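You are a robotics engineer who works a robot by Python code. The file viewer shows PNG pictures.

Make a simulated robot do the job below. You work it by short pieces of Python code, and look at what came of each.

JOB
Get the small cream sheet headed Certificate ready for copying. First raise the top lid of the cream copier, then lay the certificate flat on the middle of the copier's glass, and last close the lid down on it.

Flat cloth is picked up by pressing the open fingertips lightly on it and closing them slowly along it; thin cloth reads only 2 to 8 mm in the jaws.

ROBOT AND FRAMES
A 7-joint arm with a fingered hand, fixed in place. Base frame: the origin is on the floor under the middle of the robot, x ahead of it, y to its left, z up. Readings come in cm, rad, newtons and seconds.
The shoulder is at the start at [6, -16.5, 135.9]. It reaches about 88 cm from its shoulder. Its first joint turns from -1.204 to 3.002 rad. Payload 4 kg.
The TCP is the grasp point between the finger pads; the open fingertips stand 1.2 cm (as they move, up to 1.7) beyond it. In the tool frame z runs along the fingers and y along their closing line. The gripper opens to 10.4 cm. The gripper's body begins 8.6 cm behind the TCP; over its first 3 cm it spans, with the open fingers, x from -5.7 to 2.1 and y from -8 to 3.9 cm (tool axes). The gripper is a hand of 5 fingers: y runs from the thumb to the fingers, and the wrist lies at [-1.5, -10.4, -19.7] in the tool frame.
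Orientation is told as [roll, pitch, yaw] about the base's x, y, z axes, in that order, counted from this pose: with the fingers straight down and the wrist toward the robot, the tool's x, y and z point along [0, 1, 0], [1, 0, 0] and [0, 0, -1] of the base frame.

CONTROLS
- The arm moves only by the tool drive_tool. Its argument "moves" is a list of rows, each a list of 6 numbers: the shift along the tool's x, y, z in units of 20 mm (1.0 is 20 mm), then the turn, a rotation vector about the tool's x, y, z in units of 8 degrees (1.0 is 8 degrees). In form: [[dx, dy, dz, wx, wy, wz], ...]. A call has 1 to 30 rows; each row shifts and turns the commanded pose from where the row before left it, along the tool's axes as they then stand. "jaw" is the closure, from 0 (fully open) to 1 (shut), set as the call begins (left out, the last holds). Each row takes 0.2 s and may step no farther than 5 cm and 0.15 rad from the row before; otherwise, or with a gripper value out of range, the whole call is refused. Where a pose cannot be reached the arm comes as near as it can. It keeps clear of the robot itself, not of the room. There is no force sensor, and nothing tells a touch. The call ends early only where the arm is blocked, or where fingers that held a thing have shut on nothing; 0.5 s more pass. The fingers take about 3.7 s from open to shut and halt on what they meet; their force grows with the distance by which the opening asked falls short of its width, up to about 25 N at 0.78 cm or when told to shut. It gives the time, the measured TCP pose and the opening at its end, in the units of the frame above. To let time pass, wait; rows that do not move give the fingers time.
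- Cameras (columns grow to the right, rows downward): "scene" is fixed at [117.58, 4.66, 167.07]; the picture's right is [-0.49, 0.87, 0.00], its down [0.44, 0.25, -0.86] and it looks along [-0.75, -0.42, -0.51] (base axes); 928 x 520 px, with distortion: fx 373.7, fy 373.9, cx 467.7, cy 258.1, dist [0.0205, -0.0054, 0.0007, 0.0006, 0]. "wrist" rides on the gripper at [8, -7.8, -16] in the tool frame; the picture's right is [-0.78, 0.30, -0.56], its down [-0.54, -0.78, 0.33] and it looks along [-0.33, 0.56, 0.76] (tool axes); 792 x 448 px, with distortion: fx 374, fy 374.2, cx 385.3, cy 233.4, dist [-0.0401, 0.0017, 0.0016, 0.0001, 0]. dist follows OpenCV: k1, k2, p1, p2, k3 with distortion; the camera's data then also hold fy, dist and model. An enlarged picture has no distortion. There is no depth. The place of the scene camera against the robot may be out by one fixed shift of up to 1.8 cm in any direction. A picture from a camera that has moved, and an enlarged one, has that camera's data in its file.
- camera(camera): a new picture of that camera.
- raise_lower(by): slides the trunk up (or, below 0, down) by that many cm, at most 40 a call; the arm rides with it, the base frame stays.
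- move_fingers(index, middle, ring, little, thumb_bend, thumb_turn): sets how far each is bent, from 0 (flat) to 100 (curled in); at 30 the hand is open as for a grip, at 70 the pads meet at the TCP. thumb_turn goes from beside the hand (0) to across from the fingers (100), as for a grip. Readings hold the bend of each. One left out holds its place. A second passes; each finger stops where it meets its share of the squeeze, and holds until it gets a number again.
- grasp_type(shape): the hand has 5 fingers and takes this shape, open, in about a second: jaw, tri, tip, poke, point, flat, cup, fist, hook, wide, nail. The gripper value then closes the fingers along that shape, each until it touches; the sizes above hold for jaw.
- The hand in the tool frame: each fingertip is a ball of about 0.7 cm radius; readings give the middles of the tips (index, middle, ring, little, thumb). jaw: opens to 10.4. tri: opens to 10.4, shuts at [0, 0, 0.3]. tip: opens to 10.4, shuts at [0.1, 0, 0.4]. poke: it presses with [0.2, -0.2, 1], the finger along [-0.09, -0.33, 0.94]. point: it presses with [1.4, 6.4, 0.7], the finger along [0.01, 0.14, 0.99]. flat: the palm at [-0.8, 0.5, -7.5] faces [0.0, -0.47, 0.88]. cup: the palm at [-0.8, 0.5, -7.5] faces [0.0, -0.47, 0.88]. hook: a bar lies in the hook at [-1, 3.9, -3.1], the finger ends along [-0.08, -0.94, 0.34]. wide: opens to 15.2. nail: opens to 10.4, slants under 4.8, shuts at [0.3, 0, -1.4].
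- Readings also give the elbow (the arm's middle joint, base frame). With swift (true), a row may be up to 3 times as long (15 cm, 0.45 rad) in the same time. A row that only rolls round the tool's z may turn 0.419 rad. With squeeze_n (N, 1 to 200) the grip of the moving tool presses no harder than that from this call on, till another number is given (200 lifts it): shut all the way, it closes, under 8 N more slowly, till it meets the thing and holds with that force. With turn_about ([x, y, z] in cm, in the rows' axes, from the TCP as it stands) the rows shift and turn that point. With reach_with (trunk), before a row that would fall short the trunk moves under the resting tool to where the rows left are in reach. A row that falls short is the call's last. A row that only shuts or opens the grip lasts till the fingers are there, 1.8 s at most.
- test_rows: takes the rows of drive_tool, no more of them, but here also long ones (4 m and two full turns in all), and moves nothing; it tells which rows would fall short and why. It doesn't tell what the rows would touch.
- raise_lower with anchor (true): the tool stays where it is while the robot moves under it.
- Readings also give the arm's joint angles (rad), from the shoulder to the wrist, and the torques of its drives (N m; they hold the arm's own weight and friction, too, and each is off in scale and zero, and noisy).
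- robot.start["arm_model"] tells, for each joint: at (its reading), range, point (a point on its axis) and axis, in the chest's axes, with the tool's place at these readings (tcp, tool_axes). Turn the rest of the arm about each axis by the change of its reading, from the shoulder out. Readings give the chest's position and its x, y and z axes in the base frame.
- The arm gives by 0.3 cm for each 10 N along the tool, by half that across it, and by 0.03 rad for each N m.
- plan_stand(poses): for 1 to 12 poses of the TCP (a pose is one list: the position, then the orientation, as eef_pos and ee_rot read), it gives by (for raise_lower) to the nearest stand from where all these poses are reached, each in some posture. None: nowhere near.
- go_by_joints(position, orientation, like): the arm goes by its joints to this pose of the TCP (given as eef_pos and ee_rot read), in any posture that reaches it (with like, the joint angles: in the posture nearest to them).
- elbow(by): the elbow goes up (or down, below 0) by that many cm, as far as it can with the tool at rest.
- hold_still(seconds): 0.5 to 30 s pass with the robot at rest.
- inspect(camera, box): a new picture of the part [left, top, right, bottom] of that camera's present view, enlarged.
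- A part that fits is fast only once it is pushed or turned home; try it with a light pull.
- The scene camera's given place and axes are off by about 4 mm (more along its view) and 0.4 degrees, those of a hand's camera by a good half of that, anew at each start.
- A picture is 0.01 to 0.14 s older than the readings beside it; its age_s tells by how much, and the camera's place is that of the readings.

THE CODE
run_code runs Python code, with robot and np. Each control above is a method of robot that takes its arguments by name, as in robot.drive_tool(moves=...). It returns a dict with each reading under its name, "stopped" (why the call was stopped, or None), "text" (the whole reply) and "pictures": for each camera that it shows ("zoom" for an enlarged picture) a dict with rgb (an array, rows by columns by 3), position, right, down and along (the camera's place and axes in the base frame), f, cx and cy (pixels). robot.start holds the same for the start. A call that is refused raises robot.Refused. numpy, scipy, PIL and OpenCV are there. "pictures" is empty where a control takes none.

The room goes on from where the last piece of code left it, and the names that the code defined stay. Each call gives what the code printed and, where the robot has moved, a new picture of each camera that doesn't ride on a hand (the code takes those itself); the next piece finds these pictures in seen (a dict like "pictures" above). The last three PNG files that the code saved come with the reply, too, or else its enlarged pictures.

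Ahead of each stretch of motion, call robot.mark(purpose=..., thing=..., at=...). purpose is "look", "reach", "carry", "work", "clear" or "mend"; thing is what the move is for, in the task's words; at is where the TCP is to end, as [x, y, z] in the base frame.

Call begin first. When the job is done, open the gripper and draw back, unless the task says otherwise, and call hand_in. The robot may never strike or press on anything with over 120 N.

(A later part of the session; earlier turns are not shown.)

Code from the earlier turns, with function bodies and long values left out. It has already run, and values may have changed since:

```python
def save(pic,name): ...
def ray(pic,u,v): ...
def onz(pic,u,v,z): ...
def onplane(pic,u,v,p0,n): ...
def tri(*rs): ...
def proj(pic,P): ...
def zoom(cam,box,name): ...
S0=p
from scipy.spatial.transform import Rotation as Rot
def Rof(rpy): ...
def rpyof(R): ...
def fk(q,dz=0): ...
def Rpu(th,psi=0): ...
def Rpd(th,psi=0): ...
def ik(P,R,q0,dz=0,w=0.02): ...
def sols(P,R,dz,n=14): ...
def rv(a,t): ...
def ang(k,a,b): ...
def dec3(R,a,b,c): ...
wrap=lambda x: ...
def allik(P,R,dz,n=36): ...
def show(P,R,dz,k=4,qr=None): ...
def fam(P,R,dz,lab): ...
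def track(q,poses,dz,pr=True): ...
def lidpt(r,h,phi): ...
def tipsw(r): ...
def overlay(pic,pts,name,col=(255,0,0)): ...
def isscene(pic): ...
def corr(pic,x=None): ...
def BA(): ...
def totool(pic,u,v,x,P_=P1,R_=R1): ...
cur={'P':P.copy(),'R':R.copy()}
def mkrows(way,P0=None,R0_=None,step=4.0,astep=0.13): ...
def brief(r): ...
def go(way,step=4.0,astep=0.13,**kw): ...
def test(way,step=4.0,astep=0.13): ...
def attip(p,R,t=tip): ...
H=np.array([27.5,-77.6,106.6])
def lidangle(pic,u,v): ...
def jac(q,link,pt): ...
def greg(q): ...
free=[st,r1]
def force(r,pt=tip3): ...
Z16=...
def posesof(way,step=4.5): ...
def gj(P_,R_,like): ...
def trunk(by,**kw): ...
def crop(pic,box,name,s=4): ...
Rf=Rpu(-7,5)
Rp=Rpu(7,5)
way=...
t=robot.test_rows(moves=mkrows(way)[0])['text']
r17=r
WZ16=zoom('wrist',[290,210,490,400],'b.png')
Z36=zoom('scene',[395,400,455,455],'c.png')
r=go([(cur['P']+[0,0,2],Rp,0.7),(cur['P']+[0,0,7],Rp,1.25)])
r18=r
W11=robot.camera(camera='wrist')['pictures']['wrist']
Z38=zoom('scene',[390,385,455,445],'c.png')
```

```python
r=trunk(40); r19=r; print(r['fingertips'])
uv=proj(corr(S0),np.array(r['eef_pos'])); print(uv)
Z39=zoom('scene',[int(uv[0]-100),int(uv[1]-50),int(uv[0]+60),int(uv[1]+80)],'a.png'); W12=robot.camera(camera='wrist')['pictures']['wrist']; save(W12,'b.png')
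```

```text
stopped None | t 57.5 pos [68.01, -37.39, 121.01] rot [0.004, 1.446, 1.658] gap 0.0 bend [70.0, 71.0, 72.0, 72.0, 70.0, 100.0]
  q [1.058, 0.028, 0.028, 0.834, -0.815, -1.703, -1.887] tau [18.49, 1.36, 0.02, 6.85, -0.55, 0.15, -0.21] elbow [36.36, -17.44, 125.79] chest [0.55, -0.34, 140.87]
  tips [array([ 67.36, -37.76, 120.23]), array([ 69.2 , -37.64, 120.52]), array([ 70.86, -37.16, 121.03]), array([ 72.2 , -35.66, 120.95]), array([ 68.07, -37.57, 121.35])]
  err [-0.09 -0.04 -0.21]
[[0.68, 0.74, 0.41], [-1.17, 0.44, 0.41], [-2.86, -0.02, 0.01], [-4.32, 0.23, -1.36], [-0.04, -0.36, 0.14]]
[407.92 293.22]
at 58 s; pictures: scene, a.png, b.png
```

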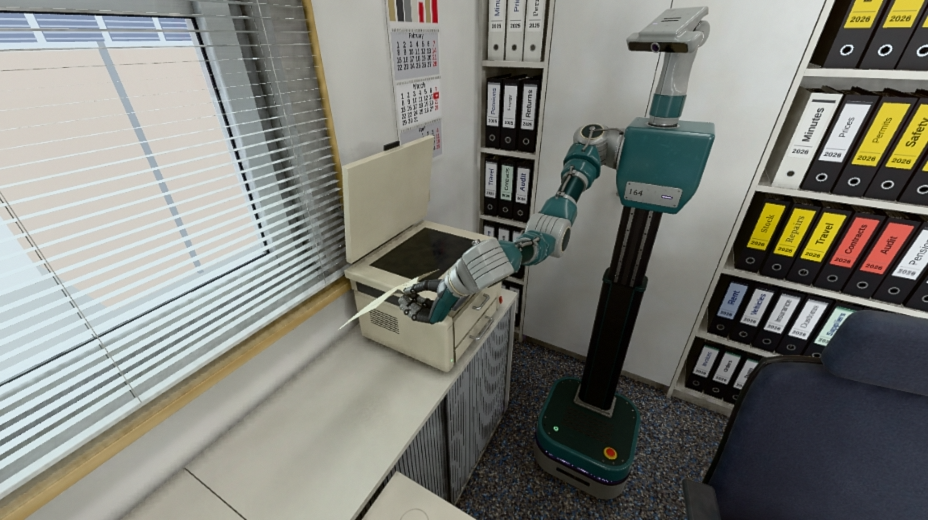

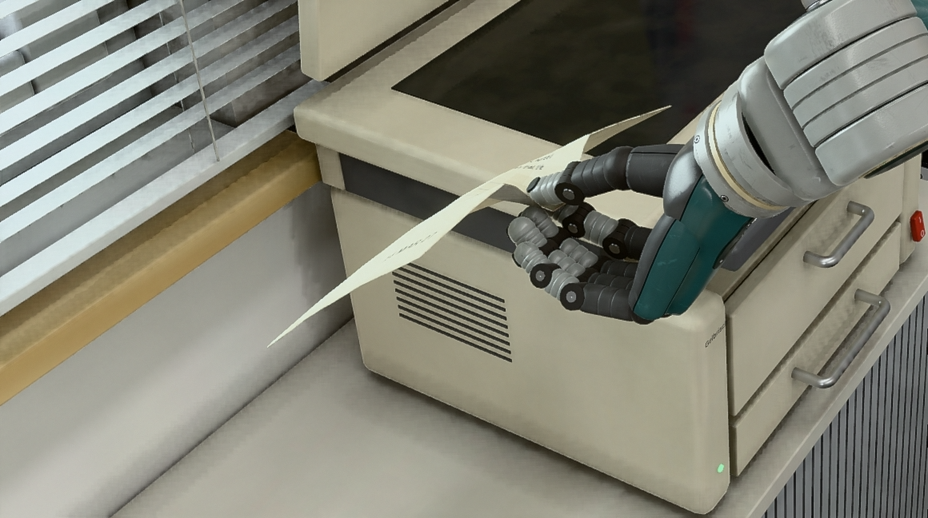

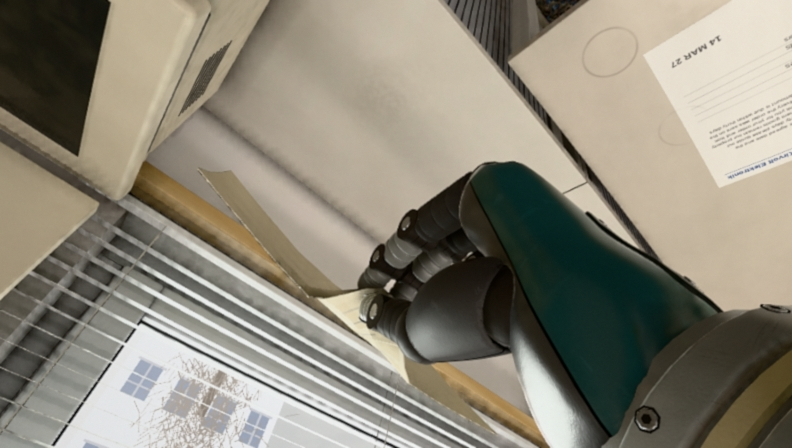

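```python
Pn=np.array(r['eef_pos'])
p_,e_=tri(ray(corr(Z39),671,106),ray(corr(W12),198,168)); print('TR',p_-Pn,e_)
def onsphere(pic,u,v,c,rad):
    o,d=ray(corr(pic),u,v); b=(c-o)@d; h=rad**2-np.linalg.norm(np.cross(c-o,d))**2
    return [o+d*(b+s*np.sqrt(max(h,0)))-c for s in (-1,1)],h
print('BL',onsphere(Z39,267,346,Pn,17.3)); print('TL',onsphere(W12,232,171,Pn,17.3))
print('glass',[onz(corr(Z16),*a,103.8) for a in [(313,383),(464,433),(586,323),(451,288)]])
for th,psi,pp in ((12,5,[27.5,-59,115]),(35,5,[27.5,-55,107])):
    s=[x for x in allik(np.array(pp,float),Rpu(th,psi),5,36) if x[0][5]<0]
    print(th,pp)
    for x in s: print('  ',x[0],x[1],round(x[2],2))
qn=np.array(r['joint angles'])
way=[(np.array([48,-51,121.]),Rpu(10,5)),(np.array([27.5,-59,118.]),Rpu(12,5)),(np.array([27.5,-55,107.]),Rpu(35,5))]
test(way); track(qn,posesof(way,6),5);
```

```text
.22
   [ 2.74  2.42 -2.52  2.14  0.17 -1.82 -1.93] [ -2.19 -39.82 117.38] 0.05
   [-0.4   0.72  0.63  2.14  0.17 -1.82 -1.93] [ -2.19 -39.82 117.38] 0.19
   [ 2.85  2.54 -2.49  2.14  0.05 -1.84 -2.09] [ -0.27 -36.72 114.13] 0.02
   [-0.29  0.6   0.65  2.14  0.05 -1.84 -2.09] [ -0.27 -36.72 114.13] 0.17
   [-0.18  0.48  0.68  2.14 -0.07 -1.84 -2.25] [  2.19 -33.43 111.51] 0.17
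   [-0.08  0.37  0.73  2.14 -0.18 -1.82 -2.41] [  5.13 -30.05 109.58] 0.19
   [ 0.03  0.26  0.79  2.14 -0.29 -1.78 -2.57] [  8.46 -26.69 108.41] 0.23
   [ 0.14  0.16  0.86  2.14 -0.4  -1.73 -2.72] [ 12.08 -23.44 108.03] 0.28
   [ 0.26  0.07  0.94  2.14 -0.49 -1.66 -2.86] [ 15.88 -20.41 108.46] 0.14
   [ 0.38 -0.02  1.02  2.14 -0.57 -1.58 -3.  ] [ 19.73 -17.69 109.67] 0.0
   [ 0.8  -0.19  1.34  2.14 -0.75 -1.29  2.91] [ 30.52 -12.13 117.57] 0.09
   [ 0.95 -0.21  1.46  2.14 -0.79 -1.18  2.79] [ 33.49 -11.33 121.35] 0.19
   [ 1.1  -0.22  1.59  2.14 -0.81 -1.06  2.67] [ 35.98 -11.12 125.53] 0.18
   [ 1.25 -0.21  1.71  2.14 -0.82 -0.95  2.54] [ 37.93 -11.5  129.99] 0.2
   [ 1.4  -0.18  1.83  2.14 -0.81 -0.84  2.4 ] [ 39.27 -12.45 134.58] 0.22
   [ 1.54 -0.13  1.94  2.14 -0.77 -0.72  2.25] [ 39.96 -13.96 139.16] 0.27
   [ 1.68 -0.07  2.05  2.14 -0.7  -0.62  2.06] [ 39.98 -15.96 143.61] 0.33
   [ 1.81  0.01  2.14  2.14 -0.58 -0.52  1.82] [ 39.33 -18.41 147.77] 0.37
   [ 1.93  0.09  2.23  2.14 -0.39 -0.45  1.53] [ 38.03 -21.23 151.53] 0.34
   [ 2.05  0.19  2.3   2.14 -0.13 -0.41  1.16] [ 36.12 -24.33 154.77] 0.26
   [ 2.16  0.29  2.37  2.14  0.16 -0.41  0.76] [ 33.66 -27.62 157.4 ] 0.2
   [ 2.26  0.4   2.42  2.14  0.41 -0.46  0.4 ] [ 30.71 -31.   159.32] 0.14
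   [ 2.37  0.52  2.47  2.14  0.59 -0.53  0.11] [ 27.38 -34.36 160.5 ] 0.1
   [-0.66  2.51 -0.64  2.14  0.71 -0.63 -0.12] [ 23.76 -37.61 160.88] 0.06
   [ 2.48  0.63  2.5   2.14  0.71 -0.63 -0.12] [ 23.76 -37.61 160.88] 0.07
   [-0.55  2.39 -0.62  2.14  0.77 -0.73 -0.3 ] [ 19.97 -40.64 160.45] 0.18
   [ 2.59  0.75  2.52  2.14  0.77 -0.73 -0.3 ] [ 19.97 -40.64 160.45] 0.05
   [-0.42  2.27 -0.62  2.14  0.81 -0.85 -0.46] [ 16.11 -43.36 159.24] 0.3
   [ 2.72  0.87  2.52  2.14  0.81 -0.85 -0.46] [ 16.11 -43.36 159.24] 0.05
   [-0.27  2.15 -0.65  2.14  0.82 -0.96 -0.59] [ 12.31 -45.69 157.27] 0.37
   [ 2.87  0.99  2.49  2.14  0.82 -0.96 -0.59] [ 12.31 -45.69 157.27] 0.08
   [-0.08  2.03 -0.73  2.14  0.81 -1.08 -0.72] [  8.68 -47.57 154.61] 0.37
   [ 0.19  1.93 -0.89  2.14  0.78 -1.19 -0.84] [  5.32 -48.92 151.34] 0.37
   [ 0.6   1.85 -1.19  2.14  0.75 -1.3  -0.96] [  2.36 -49.72 147.56] 0.37
   [ 1.16  1.83 -1.64  2.14  0.7  -1.4  -1.08] [ -0.14 -49.93 143.37] 0.37
   [ 1.69  1.87 -2.06  2.14  0.64 -1.5  -1.21] [ -2.09 -49.55 138.92] 0.37
   [ 2.06  1.96 -2.31  2.14  0.57 -1.59 -1.34] [ -3.43 -48.6  134.33] 0.25
   [-1.09  1.19  0.83  2.14  0.57 -1.59 -1.34] [ -3.43 -48.6  134.33] 0.07
   [ 2.3   2.06 -2.44  2.14  0.48 -1.67 -1.47] [ -4.12 -47.09 129.74] 0.13
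   [-0.84  1.08  0.7   2.14  0.48 -1.67 -1.47] [ -4.12 -47.09 129.74] 0.31
35 [27.5, -55, 107]
   [ 2.53  2.21 -2.54  2.02  0.74 -1.67 -1.65] [ -3.82 -44.42 123.95] 0.03
   [-0.61  0.93  0.6   2.02  0.74 -1.67 -1.65] [ -3.82 -44.42 123.95] 0.33
   [ 2.66  2.33 -2.54  2.02  0.64 -1.77 -1.77] [ -3.09 -41.93 120.06] 0.03
   [-0.49  0.81  0.6   2.02  0.64 -1.77 -1.77] [ -3.09 -41.93 120.06] 0.24
   [ 2.77  2.45 -2.52  2.02  0.52 -1.85 -1.9 ] [ -1.73 -39.13 116.56] 0.05
   [-0.37  0.69  0.63  2.02  0.52 -1.85 -1.9 ] [ -1.73 -39.13 116.56] 0.15
   [ 2.88  2.56 -2.48  2.02  0.39 -1.92 -2.04] [  0.24 -36.11 113.57] 0.0
   [-0.27  0.58  0.66  2.02  0.39 -1.92 -2.04] [  0.24 -36.11 113.57] 0.09
   [-0.16  0.47  0.71  2.02  0.25 -1.97 -2.2 ] [  2.75 -32.96 111.18] 0.04
   [-0.06  0.36  0.77  2.02  0.1  -1.99 -2.36] [  5.72 -29.78 109.46] 0.01
   [ 0.05  0.26  0.83  2.02 -0.06 -2.   -2.53] [  9.07 -26.66 108.46] 0.01
   [ 0.16  0.17  0.91  2.02 -0.21 -1.98 -2.69] [ 12.69 -23.71 108.21] 0.03
   [ 0.28  0.08  0.99  2.02 -0.36 -1.93 -2.85] [ 16.48 -21.   108.72] 0.07
   [ 0.41  0.01  1.09  2.02 -0.49 -1.87 -2.99] [ 20.31 -18.62 109.98] 0.01
   [ 0.81 -0.13  1.41  2.02 -0.81 -1.59  2.92] [ 30.95 -14.13 117.73] 0.08
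   [ 0.96 -0.14  1.53  2.02 -0.9  -1.48  2.82] [ 33.85 -13.67 121.38] 0.18
   [ 1.1  -0.14  1.65  2.02 -0.97 -1.36  2.73] [ 36.27 -13.76 125.38] 0.26
   [ 1.25 -0.12  1.77  2.02 -1.03 -1.23  2.65] [ 38.13 -14.41 129.63] 0.28
   [ 1.39 -0.08  1.88  2.02 -1.08 -1.1   2.57] [ 39.39 -15.58 133.99] 0.32
   [ 1.52 -0.03  1.99  2.02 -1.13 -0.96  2.49] [ 40.   -17.25 138.32] 0.37
   [ 1.65  0.03  2.09  2.02 -1.17 -0.82  2.41] [ 39.94 -19.36 142.5 ] 0.43
   [ 1.77  0.11  2.18  2.02 -1.19 -0.68  2.32] [ 39.22 -21.86 146.39] 0.39
   [ 1.89  0.2   2.26  2.02 -1.19 -0.54  2.22] [ 37.85 -24.66 149.89] 0.31
   [ 2.    0.29  2.33  2.02 -1.17 -0.4   2.1 ] [ 35.88 -27.68 152.88] 0.23
   [ 2.1   0.39  2.4   2.02 -1.06 -0.26  1.89] [ 33.37 -30.83 155.27] 0.17
   [ 2.21  0.5   2.45  2.02 -0.66 -0.14  1.39] [ 30.4  -34.01 156.99] 0.12
   [-0.83  2.53 -0.65  2.02  0.44 -0.12  0.2 ] [ 27.05 -37.12 157.99] 0.04
   [ 2.31  0.61  2.49  2.02  0.44 -0.12  0.2 ] [ 27.05 -37.12 157.99] 0.07
   [-0.72  2.41 -0.62  2.02  1.   -0.23 -0.45] [ 23.43 -40.08 158.24] 0.15
   [ 2.42  0.73  2.52  2.02  1.   -0.23 -0.45] [ 23.43 -40.08 158.24] 0.04
   [-0.6   2.29 -0.6   2.02  1.15 -0.37 -0.7 ] [ 19.64 -42.79 157.73] 0.27
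   [ 2.54  0.85  2.54  2.02  1.15 -0.37 -0.7 ] [ 19.64 -42.79 157.73] 0.03
   [-0.47  2.17 -0.61  2.02  1.19 -0.51 -0.84] [ 15.81 -45.17 156.47] 0.39
   [ 2.67  0.97  2.53  2.02  1.19 -0.51 -0.84] [ 15.81 -45.17 156.47] 0.03
   [-0.31  2.06 -0.65  2.02  1.19 -0.65 -0.94] [ 12.05 -47.14 154.51] 0.49
   [ 2.83  1.08  2.49  2.02  1.19 -0.65 -0.94] [ 12.05 -47.14 154.51] 0.07
   [-0.09  1.95 -0.75  2.02  1.17 -0.79 -1.03] [  8.46 -48.65 151.9 ] 0.49
   [ 0.25  1.85 -0.97  2.02  1.14 -0.93 -1.11] [  5.17 -49.65 148.72] 0.49
   [ 0.79  1.8  -1.39  2.02  1.1  -1.06 -1.19] [  2.27 -50.11 145.07] 0.49
   [ 1.42  1.81 -1.91  2.02  1.04 -1.2  -1.27] [ -0.14 -50.02 141.06] 0.49
   [ 1.89  1.88 -2.26  2.02  0.98 -1.33 -1.35] [ -2.01 -49.38 136.82] 0.3
   [ 2.18  1.98 -2.44  2.02  0.91 -1.45 -1.44] [ -3.27 -48.21 132.46] 0.13
   [-0.96  1.16  0.71  2.02  0.91 -1.45 -1.44] [ -3.27 -48.21 132.46] 0.19
   [ 2.38  2.1  -2.51  2.02  0.83 -1.57 -1.54] [ -3.88 -46.54 128.13] 0.05
   [-0.76  1.05  0.63  2.02  0.83 -1.57 -1.54] [ -3.88 -46.54 128.13] 0.39
17 every row is in reach
fingertips at the last pose, as now bent (base frame): [[26.8, -54.9, 106.1], [28.7, -54.9, 106.3], [30.3, -54.7, 106.9], [31.7, -53.4, 107.5], [27.5, -55.3, 107.1]]
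    [ 0.93  0.07  0.05  1.09 -0.79 -1.76 -2.01] elb [ 34.38 -19.15 122.14] wr [ 63.99 -21.84 134.13] err 0.0
    [ 0.82  0.12  0.09  1.3  -0.77 -1.81 -2.12] elb [ 31.97 -20.77 119.19] wr [ 59.98 -24.71 134.28] err 0.0
    [ 0.72  0.17  0.14  1.47 -0.73 -1.85 -2.21] elb [ 29.59 -22.42 116.96] wr [ 55.98 -27.58 134.42] err 0.0
    [ 0.63  0.21  0.2   1.62 -0.69 -1.87 -2.29] elb [ 27.19 -24.06 115.24] wr [ 51.97 -30.45 134.57] err 0.0
    [ 0.55  0.26  0.28  1.74 -0.64 -1.89 -2.37] elb [ 24.79 -25.65 113.92] wr [ 47.96 -33.32 134.71] err 0.0
    [ 0.43  0.28  0.38  1.89 -0.58 -1.91 -2.44] elb [ 21.28 -26.59 112.1 ] wr [ 42.85 -35.44 134.11] err 0.0
    [ 0.32  0.29  0.5   2.01 -0.51 -1.91 -2.51] elb [ 17.72 -27.23 110.7 ] wr [ 37.73 -37.56 133.51] err 0.0
    [ 0.21  0.29  0.65  2.11 -0.42 -1.89 -2.58] elb [ 14.22 -27.5  109.66] wr [ 32.62 -39.69 132.91] err 0.0
    [ 0.11  0.28  0.81  2.17 -0.32 -1.86 -2.65] elb [ 10.88 -27.46 108.95] wr [ 27.5  -41.81 132.31] err 0.0
    [ 0.12  0.25  0.82  2.15 -0.29 -1.9  -2.65] elb [ 11.19 -26.5  108.69] wr [ 27.63 -42.32 131.21] err 0.0
    [ 0.13  0.23  0.85  2.11 -0.26 -1.93 -2.66] elb [ 11.49 -25.62 108.48] wr [ 27.78 -43.   129.94] err 0.0
    [ 0.14  0.2   0.87  2.07 -0.22 -1.96 -2.66] elb [ 11.8  -24.82 108.32] wr [ 27.94 -43.81 128.5 ] err 0.0
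    [ 0.16  0.17  0.91  2.02 -0.21 -1.98 -2.69] elb [ 12.62 -23.76 108.22] wr [ 28.11 -44.74 126.87] err 0.0
at 58 s; pictures: scene
```

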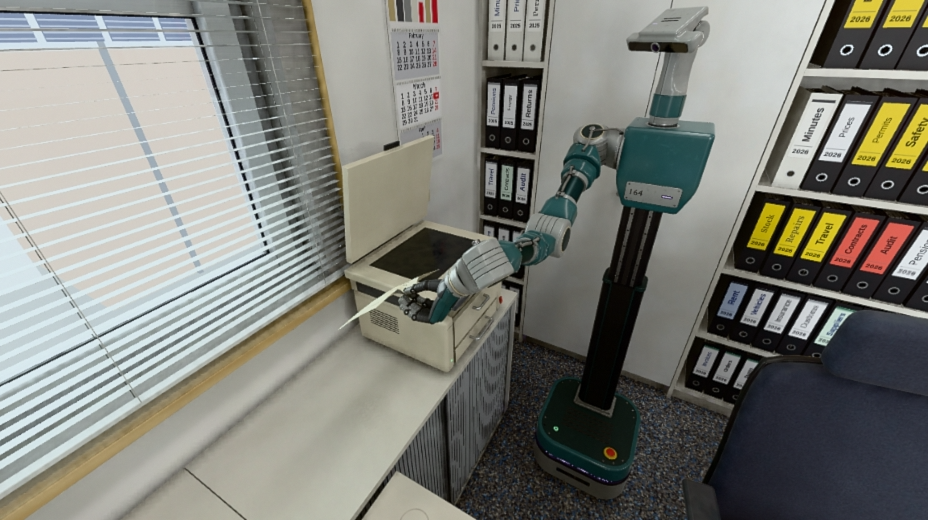

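```python
p_,e_=tri(ray(corr(Z39),671,106),ray(corr(W12),198,168)); print('TR',p_-Pn,e_)
print('BL',onsphere(Z39,267,346,Pn,17.3)); print('TL',onsphere(W12,232,171,Pn,17.3))
print('glass',[onz(corr(Z16),*a,103.8) for a in [(313,383),(464,433),(586,323),(451,288)]])
def camclear(q,dz=5):
    p_,r_,pts=fk(q,dz); c=p_+r_@[8,-7.8,-16]; a,b=pts[4],pts[5]; d=(b-a)/np.linalg.norm(b-a); s=min((c-a)@d,np.linalg.norm(b-a)); return round(np.linalg.norm(c-a-s*d),1)
Pg=np.array([27.5,-58,119.]); Rg=Rpu(12,5)
cands=[x for x in allik(Pg,Rg,5,360) if x[0][5]<0 and x[0][0]>0.3 and x[0][2]<0]
for q1t in (1.0,1.4,1.8):
    qg=min(cands,key=lambda x:abs(x[0][0]-q1t))[0]; print(qg)
    for t_ in np.linspace(0,1,9):
        q=qn+(qg-qn)*t_; p_,r_,pts=fk(q,5); print('  ',p_,'z',r_[:,2],'x',r_[:,0],'elb',pts[3],camclear(q))
print(camclear(np.array([0.923, 1.403, -0.569, 1.653, 1.325, -1.934, -1.62])))
```

```text
TR [-10.44   1.08   0.4 ] [0.03690031930546406, 0.03690031930545318]
BL ([array([17.01, -2.36,  2.05]), array([ 10.01, -11.93,  -7.52])], np.float64(58.07286900868161))
TL ([array([-9.36, 12.1 ,  8.09]), array([ -9.47, -10.74,  -9.71])], np.float64(209.52840128492517))
glass [array([ 43.51, -73.32, 103.8 ]), array([ 43.35, -49.56, 103.8 ]), array([ 11.35, -49.74, 103.8 ]), array([ 11.34, -73.75, 103.8 ])]
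[ 1.02  1.87 -1.41  2.21  0.79 -1.46 -1.11]
   [ 67.67 -37.16 121.36] z [ 0.08 -0.99 -0.12] x [-1.   -0.08 -0.  ] elb [ 36.63 -17.52 125.91] 4.5
   [ 66.88 -45.51 128.4 ] z [ 0.05 -1.   -0.01] x [-0.97 -0.04 -0.23] elb [ 35.65 -24.93 126.27] 4.2
   [ 65.32 -50.8  134.55] z [ 0.06 -0.99  0.1 ] x [-0.91 -0.09 -0.39] elb [ 33.26 -31.93 127.39] 4.1
   [ 63.36 -53.64 138.42] z [ 0.11 -0.97  0.2 ] x [-0.87 -0.19 -0.46] elb [ 29.57 -38.22 129.21] 4.2
   [ 60.81 -55.14 139.05] z [ 0.19 -0.95  0.26] x [-0.85 -0.29 -0.45] elb [ 24.75 -43.46 131.67] 4.5
   [ 56.84 -56.41 136.31] z [ 0.27 -0.93  0.25] x [-0.86 -0.35 -0.37] elb [ 19.   -47.41 134.67] 5.0
   [ 50.32 -57.89 131.01] z [ 0.3  -0.94  0.15] x [-0.9  -0.33 -0.27] elb [ 12.61 -49.83 138.08] 5.6
   [ 40.44 -58.94 124.66] z [ 0.25 -0.97 -0.01] x [-0.96 -0.25 -0.14] elb [  5.87 -50.58 141.72] 6.2
   [ 27.48 -57.99 119.  ] z [ 0.09 -0.97 -0.21] x [-1.   -0.09  0.  ] elb [ -0.87 -49.57 145.42] 6.8
[ 1.38  1.87 -1.69  2.21  0.75 -1.53 -1.19]
   [ 67.67 -37.16 121.36] z [ 0.08 -0.99 -0.12] x [-1.   -0.08 -0.  ] elb [ 36.63 -17.52 125.91] 4.5
   [ 67.53 -44.87 131.47] z [ 0.06 -1.    0.02] x [-0.97 -0.06 -0.25] elb [ 36.28 -24.85 127.59] 4.2
   [ 66.07 -49.37 139.8 ] z [ 0.07 -0.98  0.17] x [-0.9  -0.13 -0.41] elb [ 34.4 -31.8 129.8] 4.0
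   [ 63.98 -51.71 144.79] z [ 0.11 -0.95  0.29] x [-0.85 -0.24 -0.47] elb [ 31.   -38.06 132.31] 4.0
   [ 61.26 -53.39 145.59] z [ 0.18 -0.92  0.36] x [-0.84 -0.34 -0.43] elb [ 26.2  -43.32 134.9 ] 4.1
   [ 57.14 -55.51 142.28] z [ 0.26 -0.9   0.35] x [-0.86 -0.38 -0.35] elb [ 20.19 -47.31 137.36] 4.4
   [ 50.42 -58.08 135.73] z [ 0.29 -0.93  0.24] x [-0.91 -0.35 -0.24] elb [ 13.23 -49.79 139.49] 4.8
   [ 40.36 -59.67 127.4 ] z [ 0.24 -0.97  0.04] x [-0.96 -0.24 -0.12] elb [  5.68 -50.59 141.12] 5.4
   [ 27.49 -57.99 119.  ] z [ 0.09 -0.97 -0.21] x [-1.   -0.09  0.  ] elb [ -2.05 -49.59 142.15] 5.9
[ 1.8   1.91 -2.01  2.21  0.69 -1.63 -1.3 ]
   [ 67.67 -37.16 121.36] z [ 0.08 -0.99 -0.12] x [-1.   -0.08 -0.  ] elb [ 36.63 -17.52 125.91] 4.5
   [ 67.92 -44.44 135.17] z [ 0.06 -1.    0.07] x [-0.96 -0.08 -0.27] elb [ 36.91 -24.93 129.19] 4.2
   [ 65.94 -48.32 146.13] z [ 0.06 -0.97  0.25] x [-0.89 -0.17 -0.43] elb [ 35.3  -31.96 132.79] 3.9
   [ 63.04 -50.45 152.51] z [ 0.08 -0.91  0.39] x [-0.84 -0.28 -0.47] elb [ 31.82 -38.29 136.22] 3.7
   [ 59.66 -52.72 153.67] z [ 0.13 -0.87  0.48] x [-0.84 -0.35 -0.41] elb [ 26.61 -43.6  139.03] 3.7
   [ 55.13 -56.12 149.84] z [ 0.19 -0.86  0.47] x [-0.88 -0.36 -0.31] elb [ 20.01 -47.59 140.81] 3.7
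   [ 48.31 -59.86 141.83] z [ 0.23 -0.91  0.35] x [-0.93 -0.31 -0.2 ] elb [ 12.46 -49.97 141.28] 4.0
   [ 38.73 -61.48 130.89] z [ 0.19 -0.97  0.12] x [-0.97 -0.21 -0.1 ] elb [  4.53 -50.55 140.27] 4.3
   [ 27.49 -57.98 119.  ] z [ 0.09 -0.97 -0.21] x [-1.   -0.09  0.  ] elb [ -3.12 -49.2  137.82] 4.7
1.1
at 58 s; pictures: none, as the robot has not moved
```

```python
Rn=Rof(r['ee_rot']); corners=[Rn.T@np.array(c) for c in ([-10.4,1.1,0.4],[10,-11.9,-7.5],[-9.5,-10.7,-9.7],[10,-13.5,-2],[-10,-13.5,-2])]
def liddist(p):
    q=p-H; f=np.radians(80); rr=q[1]*np.cos(f)+q[2]*np.sin(f); h=-q[1]*np.sin(f)+q[2]*np.cos(f)
    return np.linalg.norm([max(0,abs(q[0])-21.1),max(0,rr-33.5,-rr),max(0,-2-h,h)])
for Pg,th in ((np.array([27.5,-55,118.]),12),(np.array([27.5,-55,118.]),20)):
  Rg=Rpu(th,6)
  cands=[x for x in allik(Pg,Rg,5,360) if x[0][5]<0 and x[0][0]>0.2 and x[0][2]<0]
  for q1t in (0.5,0.8):
    qg=min(cands,key=lambda x:abs(x[0][0]-q1t))[0]; print(qg)
    for t_ in np.linspace(0,1,9):
        q=qn+(qg-qn)*t_; p_,r_,pts=fk(q,5); cs=[p_+r_@c for c in corners]
        print('  ',p_,'rot',round(np.degrees(Rot.from_matrix(r_@Rn.T).magnitude())),'lid',round(min(liddist(c) for c in cs),1),'low',round(min(c[2] for c in cs),1),camclear(q))
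```

```text
[ 0.49  1.89 -1.01  2.28  0.81 -1.39 -0.91]
   [ 67.67 -37.16 121.36] rot 0 lid 24.1 low 111.7 4.5
   [ 65.43 -46.49 124.22] rot 14 lid 15.0 low 113.2 4.2
   [ 62.91 -52.84 127.5 ] rot 25 lid 8.0 low 116.1 4.1
   [ 60.45 -56.29 129.98] rot 31 lid 3.6 low 118.9 4.4
   [ 57.79 -57.46 130.53] rot 33 lid 1.6 low 119.9 5.0
   [ 54.09 -57.35 128.67] rot 31 lid 0.0 low 118.1 5.8
   [ 48.2  -56.84 124.91] rot 24 lid 0.7 low 114.1 6.6
   [ 39.31 -56.22 120.72] rot 14 lid 2.6 low 109.7 7.4
   [ 27.48 -54.99 118.  ] rot 5 lid 5.5 low 107.5 8.2
[ 0.82  1.85 -1.27  2.28  0.78 -1.47 -0.99]
   [ 67.67 -37.16 121.36] rot 0 lid 24.1 low 111.7 4.5
   [ 66.36 -45.58 126.91] rot 15 lid 15.7 low 116.0 4.1
   [ 64.57 -50.91 131.96] rot 26 lid 9.8 low 120.9 4.0
   [ 62.58 -53.58 135.17] rot 33 lid 6.6 low 124.7 4.1
   [ 60.1  -54.57 135.54] rot 36 lid 4.8 low 125.7 4.6
   [ 56.26 -55.   132.86] rot 33 lid 1.9 low 123.3 5.2
   [ 49.92 -55.52 127.92] rot 26 lid 1.0 low 118.0 5.9
   [ 40.27 -55.91 122.35] rot 15 lid 2.3 low 111.9 6.6
   [ 27.48 -54.99 118.  ] rot 5 lid 5.5 low 107.5 7.4
[ 0.49  1.96 -0.97  2.24  1.   -1.25 -1.03]
   [ 67.67 -37.16 121.36] rot 0 lid 24.1 low 111.7 4.5
   [ 65.74 -46.92 123.94] rot 13 lid 14.8 low 112.8 4.4
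   [ 63.44 -53.69 127.18] rot 23 lid 7.8 low 115.6 4.5
   [ 61.1  -57.43 129.78] rot 30 lid 4.3 low 118.4 4.9
   [ 58.47 -58.71 130.47] rot 32 lid 3.2 low 119.4 5.5
   [ 54.69 -58.53 128.67] rot 30 lid 0.5 low 117.5 6.2
   [ 48.61 -57.8  124.91] rot 24 lid 0.0 low 113.3 7.0
   [ 39.46 -56.81 120.72] rot 15 lid 2.4 low 108.7 7.7
   [ 27.48 -54.99 118.  ] rot 13 lid 6.4 low 106.3 8.4
[ 0.79  1.91 -1.19  2.24  0.97 -1.36 -1.1 ]
   [ 67.67 -37.16 121.36] rot 0 lid 24.1 low 111.7 4.5
   [ 66.55 -46.01 126.32] rot 14 lid 15.5 low 115.3 4.3
   [ 64.88 -51.84 131.11] rot 25 lid 9.6 low 119.8 4.3
   [ 62.94 -54.9  134.32] rot 31 lid 6.9 low 123.4 4.5
   [ 60.42 -56.08 134.85] rot 33 lid 5.6 low 124.4 5.0
   [ 56.49 -56.44 132.37] rot 31 lid 2.6 low 121.9 5.5
   [ 50.   -56.66 127.61] rot 24 lid 0.2 low 116.6 6.2
   [ 40.23 -56.55 122.2 ] rot 15 lid 2.1 low 110.5 6.9
   [ 27.48 -54.99 118.  ] rot 13 lid 6.4 low 106.3 7.5
at 58 s; pictures: none, as the robot has not moved
```

```python
Pg=np.array([27.5,-57.5,117.]); Rg=Rpu(15,6)
for Pm,Rm in ((np.array([56,-43,120.]),Rpu(12,5)),(np.array([46,-48,119.]),Rpu(14,5))):
  cands=[x for x in allik(Pm,Rm,5,360) if x[0][5]<0 and x[0][0]>0.2 and x[0][2]<0]
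  for q3t in (-1.2,-1.7,-2.1):
    qm=min(cands,key=lambda x:abs(x[0][2]-q3t))[0]; print(Pm,qm)
    qs=[qn+(qm-qn)*t_ for t_ in np.linspace(0,1,5)[1:]]
    qs+=track(qm,[(Pm+(Pg-Pm)*t_,Rg) for t_ in np.linspace(0,1,13)[1:]],5,pr=False)[2::3]
    for q in qs:
        p_,r_,pts=fk(q,5); cs=[p_+r_@c for c in corners]
        print('  ',p_,'rot',round(np.degrees(Rot.from_matrix(r_@Rn.T).magnitude())),'lid',round(min(liddist(c) for c in cs),1),'low',round(min(c[2] for c in cs),1),camclear(q),q)
```

```text
[ 56. -43. 120.] [ 1.19  0.87 -1.19  1.49  0.65 -1.93 -1.24]
   [ 68.28 -40.04 127.51] rot 13 lid 21.5 low 115.9 3.2 [ 1.09  0.24 -0.28  1.   -0.45 -1.76 -1.72]
   [ 67.51 -40.59 129.52] rot 18 lid 20.6 low 117.3 2.1 [ 1.12  0.45 -0.58  1.16 -0.08 -1.81 -1.56]
   [ 64.02 -41.04 126.5 ] rot 13 lid 19.0 low 114.6 2.2 [ 1.16  0.66 -0.89  1.33  0.29 -1.87 -1.4 ]
   [ 55.98 -42.99 120.  ] rot 5 lid 17.2 low 109.5 3.2 [ 1.19  0.87 -1.19  1.49  0.65 -1.93 -1.24]
   [ 48.88 -46.62 119.25] rot 8 lid 13.8 low 108.3 3.7 [ 1.09  1.12 -1.15  1.76  0.76 -1.88 -1.19]
   [ 41.75 -50.25 118.5 ] rot 8 lid 10.4 low 107.5 4.7 [ 1.    1.37 -1.15  1.96  0.82 -1.78 -1.14]
   [ 34.63 -53.87 117.75] rot 8 lid 7.0 low 106.8 6.0 [ 0.93  1.63 -1.21  2.11  0.85 -1.6  -1.1 ]
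   [ 27.5 -57.5 117. ] rot 8 lid 3.5 low 106.0 7.5 [ 0.88  1.88 -1.34  2.2   0.82 -1.37 -1.09]
[ 56. -43. 120.] [ 1.53  0.9  -1.71  1.49  0.94 -1.76 -1.07]
   [ 71.13 -37.42 132.59] rot 20 lid 24.6 low 121.0 3.4 [ 1.18  0.25 -0.41  1.   -0.38 -1.72 -1.68]
   [ 71.5  -35.92 135.78] rot 27 lid 26.2 low 124.0 3.1 [ 1.3   0.46 -0.84  1.16  0.06 -1.73 -1.48]
   [ 67.45 -37.46 130.17] rot 20 lid 23.0 low 118.5 3.9 [ 1.41  0.68 -1.27  1.33  0.5  -1.75 -1.27]
   [ 55.98 -42.99 120.  ] rot 5 lid 17.2 low 109.5 5.3 [ 1.53  0.9  -1.71  1.49  0.94 -1.76 -1.07]
   [ 48.88 -46.62 119.25] rot 8 lid 13.8 low 108.3 5.5 [ 1.53  1.15 -1.71  1.76  0.94 -1.73 -1.06]
   [ 41.75 -50.25 118.5 ] rot 8 lid 10.4 low 107.5 5.6 [ 1.52  1.38 -1.73  1.96  0.9  -1.7  -1.07]
   [ 34.63 -53.87 117.75] rot 8 lid 7.0 low 106.8 5.7 [ 1.49  1.62 -1.76  2.11  0.83 -1.62 -1.12]
   [ 27.5 -57.5 117. ] rot 8 lid 3.5 low 106.0 6.2 [ 1.46  1.87 -1.78  2.2   0.76 -1.49 -1.21]
[ 56. -43. 120.] [ 1.79  0.84 -2.1   1.49  1.14 -1.6  -0.98]
   [ 73.35 -34.16 136.29] rot 25 lid 28.3 low 124.9 3.7 [ 1.24  0.23 -0.5   1.   -0.33 -1.68 -1.66]
   [ 74.36 -30.39 139.82] rot 35 lid 32.5 low 128.8 4.0 [ 1.42  0.43 -1.04  1.16  0.16 -1.65 -1.43]
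   [ 69.95 -33.53 132.  ] rot 26 lid 27.8 low 120.8 5.2 [ 1.6   0.64 -1.57  1.33  0.65 -1.63 -1.2 ]
   [ 55.98 -42.99 120.  ] rot 5 lid 17.2 low 109.5 6.8 [ 1.79  0.84 -2.1   1.49  1.14 -1.6  -0.98]
   [ 48.88 -46.62 119.25] rot 8 lid 13.8 low 108.3 6.8 [ 1.85  1.1  -2.13  1.76  1.07 -1.6  -0.98]
   [ 41.75 -50.25 118.5 ] rot 8 lid 10.4 low 107.5 6.4 [ 1.9   1.35 -2.17  1.96  0.96 -1.63 -1.01]
   [ 34.63 -53.87 117.75] rot 8 lid 7.0 low 106.8 5.5 [ 1.92  1.63 -2.16  2.11  0.82 -1.64 -1.14]
   [ 27.5 -57.5 117. ] rot 8 lid 3.5 low 106.0 4.9 [ 1.87  1.93 -2.1   2.2   0.7  -1.59 -1.33]
[ 46. -48. 119.] [ 1.09  1.21 -1.19  1.84  0.78 -1.86 -1.14]
   [ 66.96 -43.78 129.15] rot 18 lid 17.6 low 117.2 3.2 [ 1.06  0.32 -0.28  1.09 -0.42 -1.74 -1.7 ]
   [ 64.77 -45.72 131.82] rot 24 lid 14.8 low 119.4 2.5 [ 1.07  0.62 -0.58  1.34 -0.02 -1.78 -1.52]
   [ 58.89 -46.44 127.41] rot 18 lid 12.2 low 115.3 3.0 [ 1.08  0.92 -0.88  1.59  0.38 -1.82 -1.33]
   [ 45.98 -47.99 119.  ] rot 7 lid 12.6 low 108.2 4.2 [ 1.09  1.21 -1.19  1.84  0.78 -1.86 -1.14]
   [ 41.38 -50.37 118.5 ] rot 8 lid 10.3 low 107.5 4.8 [ 1.03  1.38 -1.19  1.97  0.83 -1.77 -1.13]
   [ 36.75 -52.75 118.  ] rot 8 lid 8.0 low 107.0 5.6 [ 0.98  1.55 -1.22  2.07  0.85 -1.66 -1.11]
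   [ 32.13 -55.12 117.5 ] rot 8 lid 5.8 low 106.5 6.5 [ 0.94  1.71 -1.28  2.15  0.84 -1.53 -1.1 ]
   [ 27.5 -57.5 117. ] rot 8 lid 3.5 low 106.0 7.5 [ 0.92  1.87 -1.36  2.2   0.82 -1.37 -1.09]
[ 46. -48. 119.] [ 1.52  1.23 -1.71  1.84  0.92 -1.74 -1.04]
   [ 69.62 -41.2  135.84] rot 24 lid 20.2 low 124.3 3.4 [ 1.17  0.33 -0.41  1.09 -0.38 -1.71 -1.67]
   [ 68.46 -41.25 140.04] rot 33 lid 19.6 low 128.9 3.2 [ 1.29  0.63 -0.84  1.34  0.05 -1.72 -1.46]
   [ 62.2  -43.69 132.36] rot 23 lid 14.6 low 121.2 4.2 [ 1.4   0.93 -1.28  1.59  0.48 -1.73 -1.25]
   [ 45.98 -47.99 119.  ] rot 7 lid 12.6 low 108.2 5.6 [ 1.52  1.23 -1.71  1.84  0.92 -1.74 -1.04]
   [ 41.38 -50.37 118.5 ] rot 8 lid 10.3 low 107.5 5.6 [ 1.51  1.39 -1.73  1.97  0.89 -1.7  -1.07]
   [ 36.75 -52.75 118.  ] rot 8 lid 8.0 low 107.0 5.7 [ 1.49  1.55 -1.74  2.07  0.85 -1.65 -1.1 ]
   [ 32.13 -55.12 117.5 ] rot 8 lid 5.8 low 106.5 5.8 [ 1.47  1.71 -1.76  2.15  0.81 -1.58 -1.15]
   [ 27.5 -57.5 117. ] rot 8 lid 3.5 low 106.0 6.2 [ 1.45  1.87 -1.78  2.2   0.76 -1.49 -1.21]
[ 46. -48. 119.] [ 1.84  1.19 -2.12  1.84  1.02 -1.64 -0.96]
   [ 71.43 -38.32 140.78] rot 30 lid 23.1 low 129.8 3.6 [ 1.25  0.32 -0.51  1.09 -0.36 -1.69 -1.66]
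   [ 70.73 -36.69 145.75] rot 40 lid 25.2 low 136.0 3.8 [ 1.45  0.61 -1.04  1.34  0.1  -1.67 -1.43]
   [ 64.37 -41.3  135.63] rot 29 lid 17.5 low 125.4 5.1 [ 1.64  0.9  -1.58  1.59  0.56 -1.65 -1.19]
   [ 45.98 -47.99 119.  ] rot 7 lid 12.6 low 108.2 6.7 [ 1.84  1.19 -2.12  1.84  1.02 -1.64 -0.96]
   [ 41.38 -50.37 118.5 ] rot 8 lid 10.3 low 107.5 6.3 [ 1.87  1.37 -2.14  1.97  0.94 -1.64 -1.02]
   [ 36.75 -52.75 118.  ] rot 8 lid 8.0 low 107.0 5.8 [ 1.89  1.55 -2.14  2.07  0.86 -1.64 -1.09]
   [ 32.13 -55.12 117.5 ] rot 8 lid 5.8 low 106.5 5.2 [ 1.88  1.74 -2.12  2.15  0.77 -1.63 -1.2 ]
   [ 27.5 -57.5 117. ] rot 8 lid 3.5 low 106.0 5.0 [ 1.85  1.92 -2.08  2.2   0.7  -1.59 -1.32]
at 58 s; pictures: none, as the robot has not moved
```

```python
way=[(cur['P']+[-1.2,-0.7,0],Rp,1.5),(np.array([47,-49,120.]),Rpu(10,6),3.0),(np.array([29,-57.2,117.5]),Rpu(13,6.5),3.0),(np.array([27.4,-58,116.8]),Rpu(13,6.5),1.0)]
t=robot.test_rows(moves=mkrows(way)[0])['text']; print(t)
if t.startswith('every'):
    r=go(way); r20=r; print(r['fingertips'],camclear(np.array(r['joint angles'])))
    Z40=zoom('scene',[350,180,510,310],'a.png'); W13=robot.camera(camera='wrist')['pictures']['wrist']; save(W13,'b.png')
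```

```text
every row is in reach
fingertips at the last pose, as now bent (base frame): [[26.7, -58.3, 115.9], [28.6, -58.1, 116.2], [30.1, -57.6, 116.7], [31.5, -56.2, 116.8], [27.4, -58.2, 117.0]]
stopped None | t 62.1 pos [27.37, -58.06, 116.7] rot [-0.002, 1.342, 1.679] gap 0.0 bend [70.0, 71.0, 72.0, 72.0, 70.0, 100.0]
  q [0.089, 0.243, 0.806, 2.206, -0.318, -1.852, -2.663] tau [4.06, 11.93, 1.47, 5.0, -0.28, 0.8, -0.05] elbow [10.33, -26.15, 108.43] chest [0.2, -0.49, 140.7]
  tips [array([ 26.69, -58.28, 116.1 ]), array([ 28.51, -58.26, 116.21]), array([ 30.21, -57.76, 116.72]), array([ 31.51, -56.22, 116.79]), array([ 27.4 , -58.47, 117.1 ])]
  rows 18 err [-0.03 -0.06 -0.1 ] [ 0.11 -0.01 -0.19]
[[0.7, 0.55, 0.28], [-1.11, 0.4, 0.43], [-2.86, -0.02, 0.01], [-4.32, 0.23, -1.36], [0.02, -0.48, 0.31]] 9.1
at 62 s; pictures: scene, a.png, b.png
```

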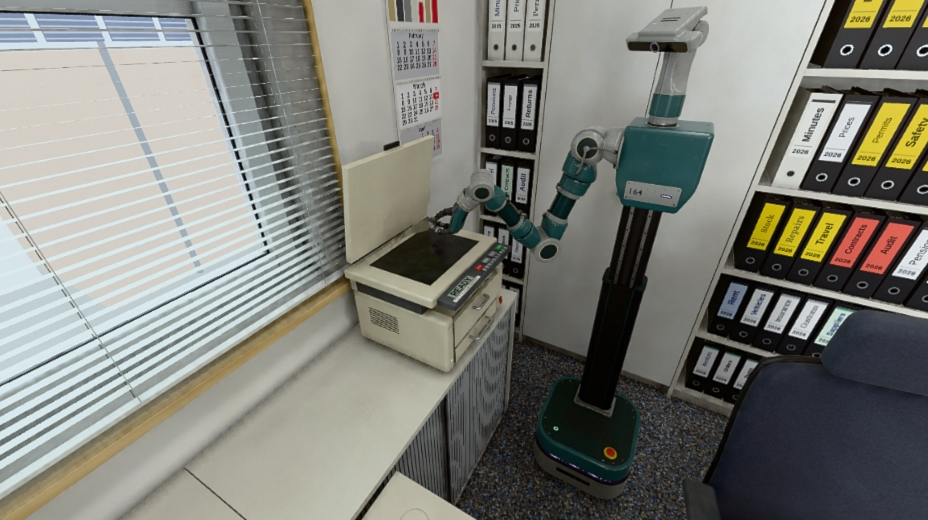

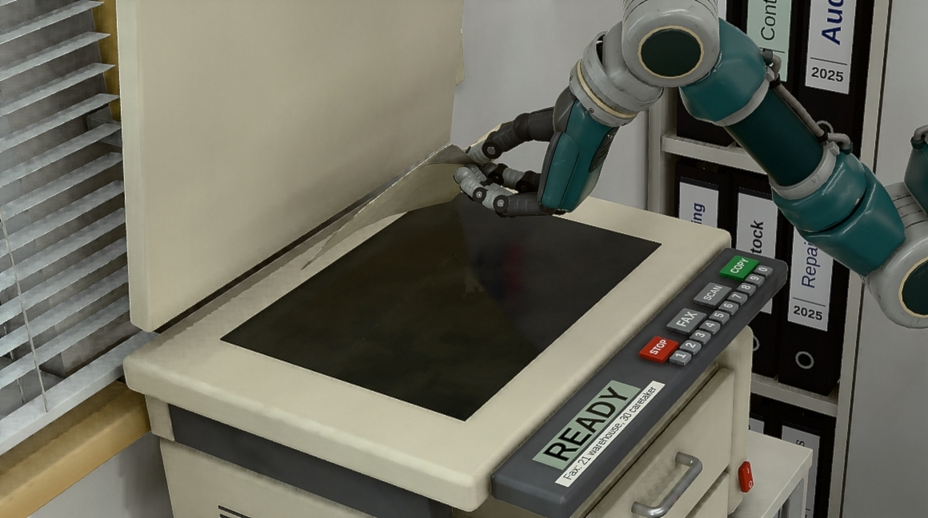

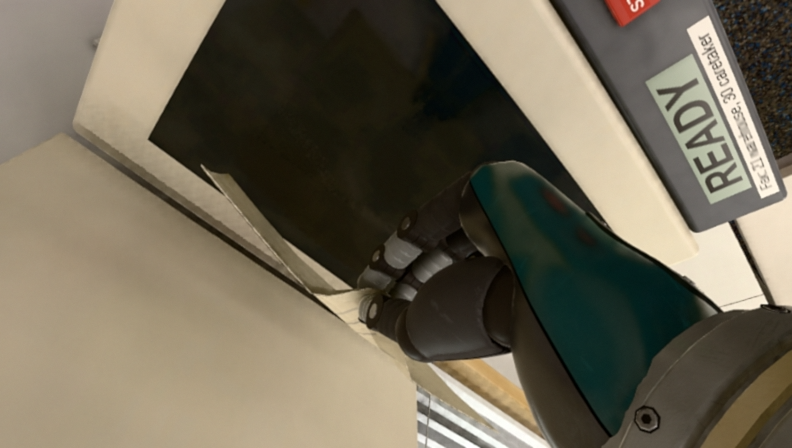

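```python
def PR(r): return np.array(r['eef_pos']),Rof(r['ee_rot'])
print('idx DIP',totool(Z38,489,311,-0.3,*PR(r18)),'PIP',totool(Z38,563,349,-0.2,*PR(r18)))
print('little DIP',totool(Z38,441,446,-5.1,*PR(r18)),'PIP',totool(Z38,493,491,-5.3,*PR(r18)))
Z41=zoom('scene',[415,200,475,245],'a.png')
P_,R_=PR(r17)
for n,a,b in (('DIP',(366,110),(477,345)),('PIP',(436,33),(552,386))):
    q=tri(ray(corr(WZ16),*a),(ray(corr(Z36),*b)[0]+R_[:,0]*2.0,ray(corr(Z36),*b)[1])); print(n,R_.T@(q[0]-P_),q[1])
P_,R_=PR(r20)
overlay(corr(Z41),[P_+R_@[x,y,z] for x in (-4.3,) for y in (3,4,5) for z in (-2,-4,-6,-8)],'b.png')
Pn=np.array(r['eef_pos'])
print('BL',onsphere(Z40,301,269,Pn,17.3)); print('TL',onsphere(W13,229,173,Pn,17.3))
print('glass far corner',onz(corr(W13),148,138,103.8),tri(ray(corr(W13),148,138),ray(corr(Z16),451,288)))
```

```text
idx DIP [-0.3   0.91 -1.49] PIP [-0.2   1.72 -3.88]
little DIP [-5.1   0.44 -2.77] PIP [-5.3   1.39 -4.46]
DIP [ 1.82  1.15 -1.51] [0.12857115859967536, 0.1285711585996799]
PIP [ 1.99  2.1  -3.75] [0.11566894142130676, 0.115668941421301]
BL ([array([15.69, -6.07, -4.03]), array([  9.79, -11.53,  -8.39])], np.float64(20.912414488791228))
TL ([array([-9.58, 10.89,  9.43]), array([ -9.33, -10.1 , -10.5 ])], np.float64(209.4797439464502))
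glass far corner [ 11.41 -73.24 103.8 ] (array([ 11.35, -73.62, 103.69]), [0.16740870792892484, 0.16740870792892243])
at 62 s; pictures: a.png, b.png
```

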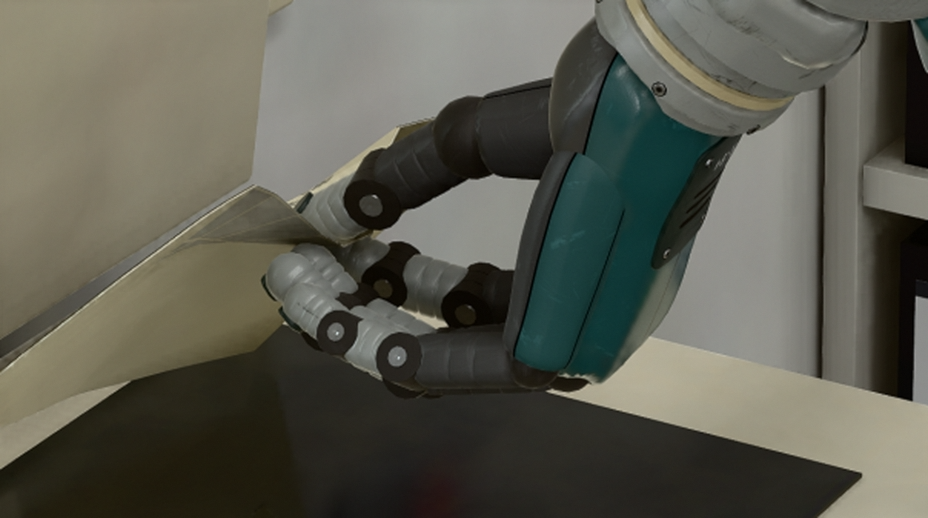

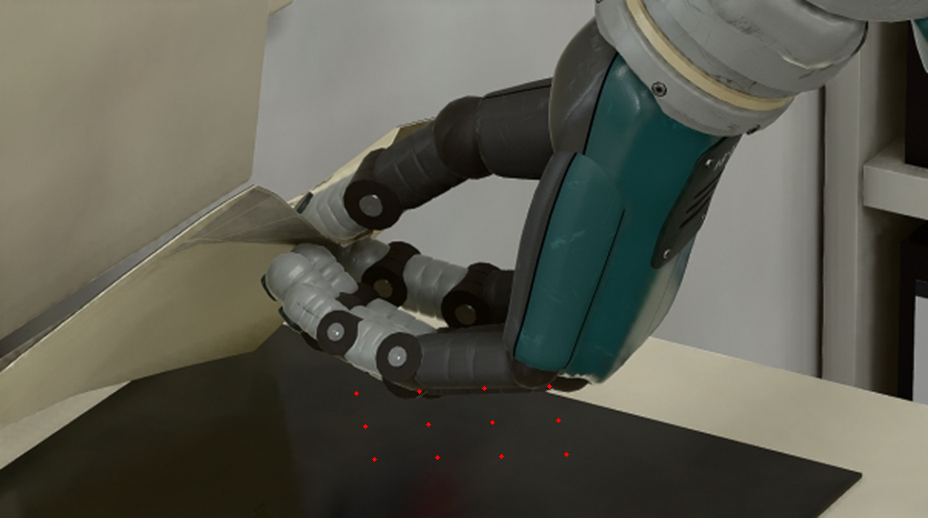

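```python
way=[(np.array([27.3,-58.3,114.3]),Rpu(13,6.5),1.3),(np.array([27.3,-57.3,112.0]),Rpu(16,6.5),1.3),(np.array([27.3,-56.2,109.5]),Rpu(21,6.5),1.0),(np.array([27.3,-55.6,107.1]),Rpu(26,6.5),0.7)]
t=robot.test_rows(moves=mkrows(way)[0])['text']; print(t)
free.append(r20); F0=force(r20)[0]
if t.startswith('every'):
    r=go(way); r21=r; print(r['fingertips'],force(r)[0]-F0)
    Z42=zoom('scene',[360,205,490,300],'a.png'); W14=robot.camera(camera='wrist')['pictures']['wrist']; save(W14,'b.png')
```

```text
every row is in reach
fingertips at the last pose, as now bent (base frame): [[26.6, -55.6, 106.3], [28.4, -55.6, 106.4], [30.1, -55.2, 107.0], [31.4, -53.8, 107.4], [27.3, -56.0, 107.3]]
stopped None | t 64.7 pos [27.36, -55.55, 106.93] rot [-0.004, 1.117, 1.679] gap 0.0 bend [70.0, 71.0, 72.0, 72.0, 70.0, 100.0]
  q [-0.051, 0.223, 0.777, 2.093, -0.11, -1.845, -2.478] tau [2.58, 12.83, 2.34, 6.2, -0.16, 0.27, -0.1] elbow [5.88, -25.59, 107.82] chest [0.06, -0.5, 140.8]
  tips [array([ 26.75, -55.65, 106.28]), array([ 28.49, -55.64, 106.38]), array([ 30.07, -55.25, 106.96]), array([ 31.5 , -53.75, 107.33]), array([ 27.39, -56.04, 107.23])]
  rows 11 err [ 0.06  0.05 -0.17] [ 0.01 -0.1  -0.09]
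[[0.62, 0.57, 0.31], [-1.11, 0.4, 0.43], [-2.73, -0.02, -0.01], [-4.32, 0.23, -1.36], [0.02, -0.48, 0.31]] [-0.85  1.47  3.  ]
at 65 s; pictures: scene, a.png, b.png
```

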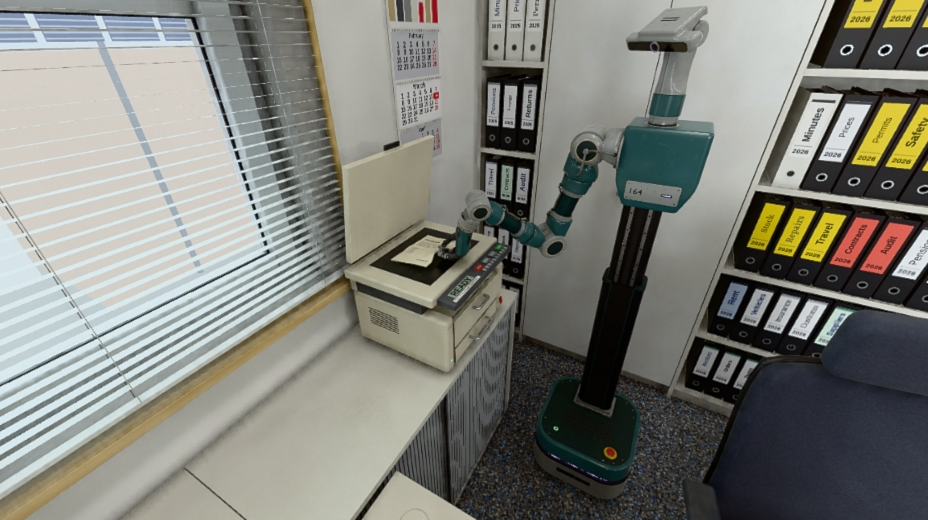

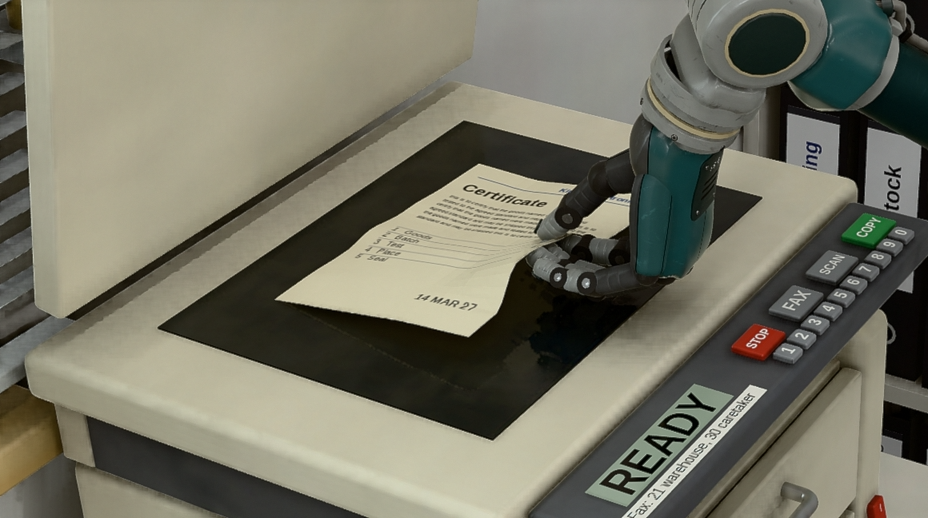

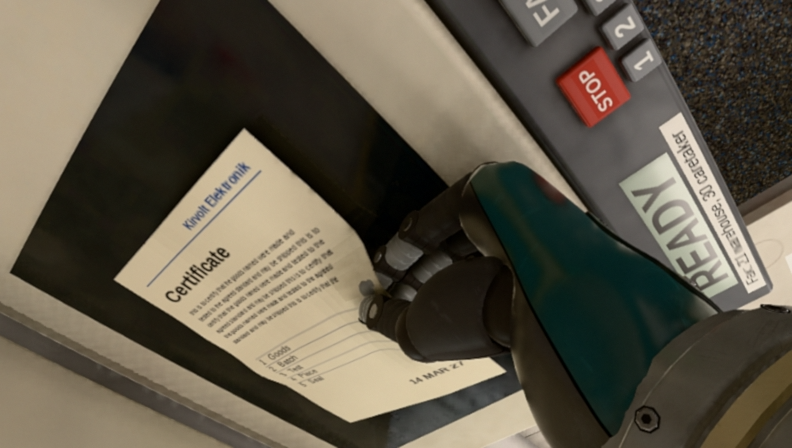

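```python
G=[onz(corr(Z42),*a,103.8) for a in [(158,328),(492,440),(763,197),(464,120)]]; GC=np.mean(G,0); print(G,GC)
for n,a,b in (('TL',(479,164),(114,279)),('BL',(275,299),(352,422)),('BR',(469,337),(505,371))):
    print(n,tri(ray(corr(Z42),*a),ray(corr(W14),*b)))
Z43=zoom('scene',[415,228,475,278],'a.png'); WZ17=zoom('wrist',[310,190,470,350],'b.png')
```

```text
[array([ 43.47, -73.39, 103.8 ]), array([ 43.43, -49.5 , 103.8 ]), array([ 11.4 , -49.58, 103.8 ]), array([ 11.47, -73.59, 103.8 ])] [ 27.44 -61.52 103.8 ]
TL (array([ 16.61, -68.74, 103.76]), [0.0523619664981408, 0.05236196649813579])
BL (array([ 37.67, -69.23, 103.91]), [0.061841781527274875, 0.06184178152730049])
BR (array([ 37.95, -54.67, 105.85]), [0.002081760421452202, 0.0020817604214450917])
at 65 s; pictures: a.png, b.png
```

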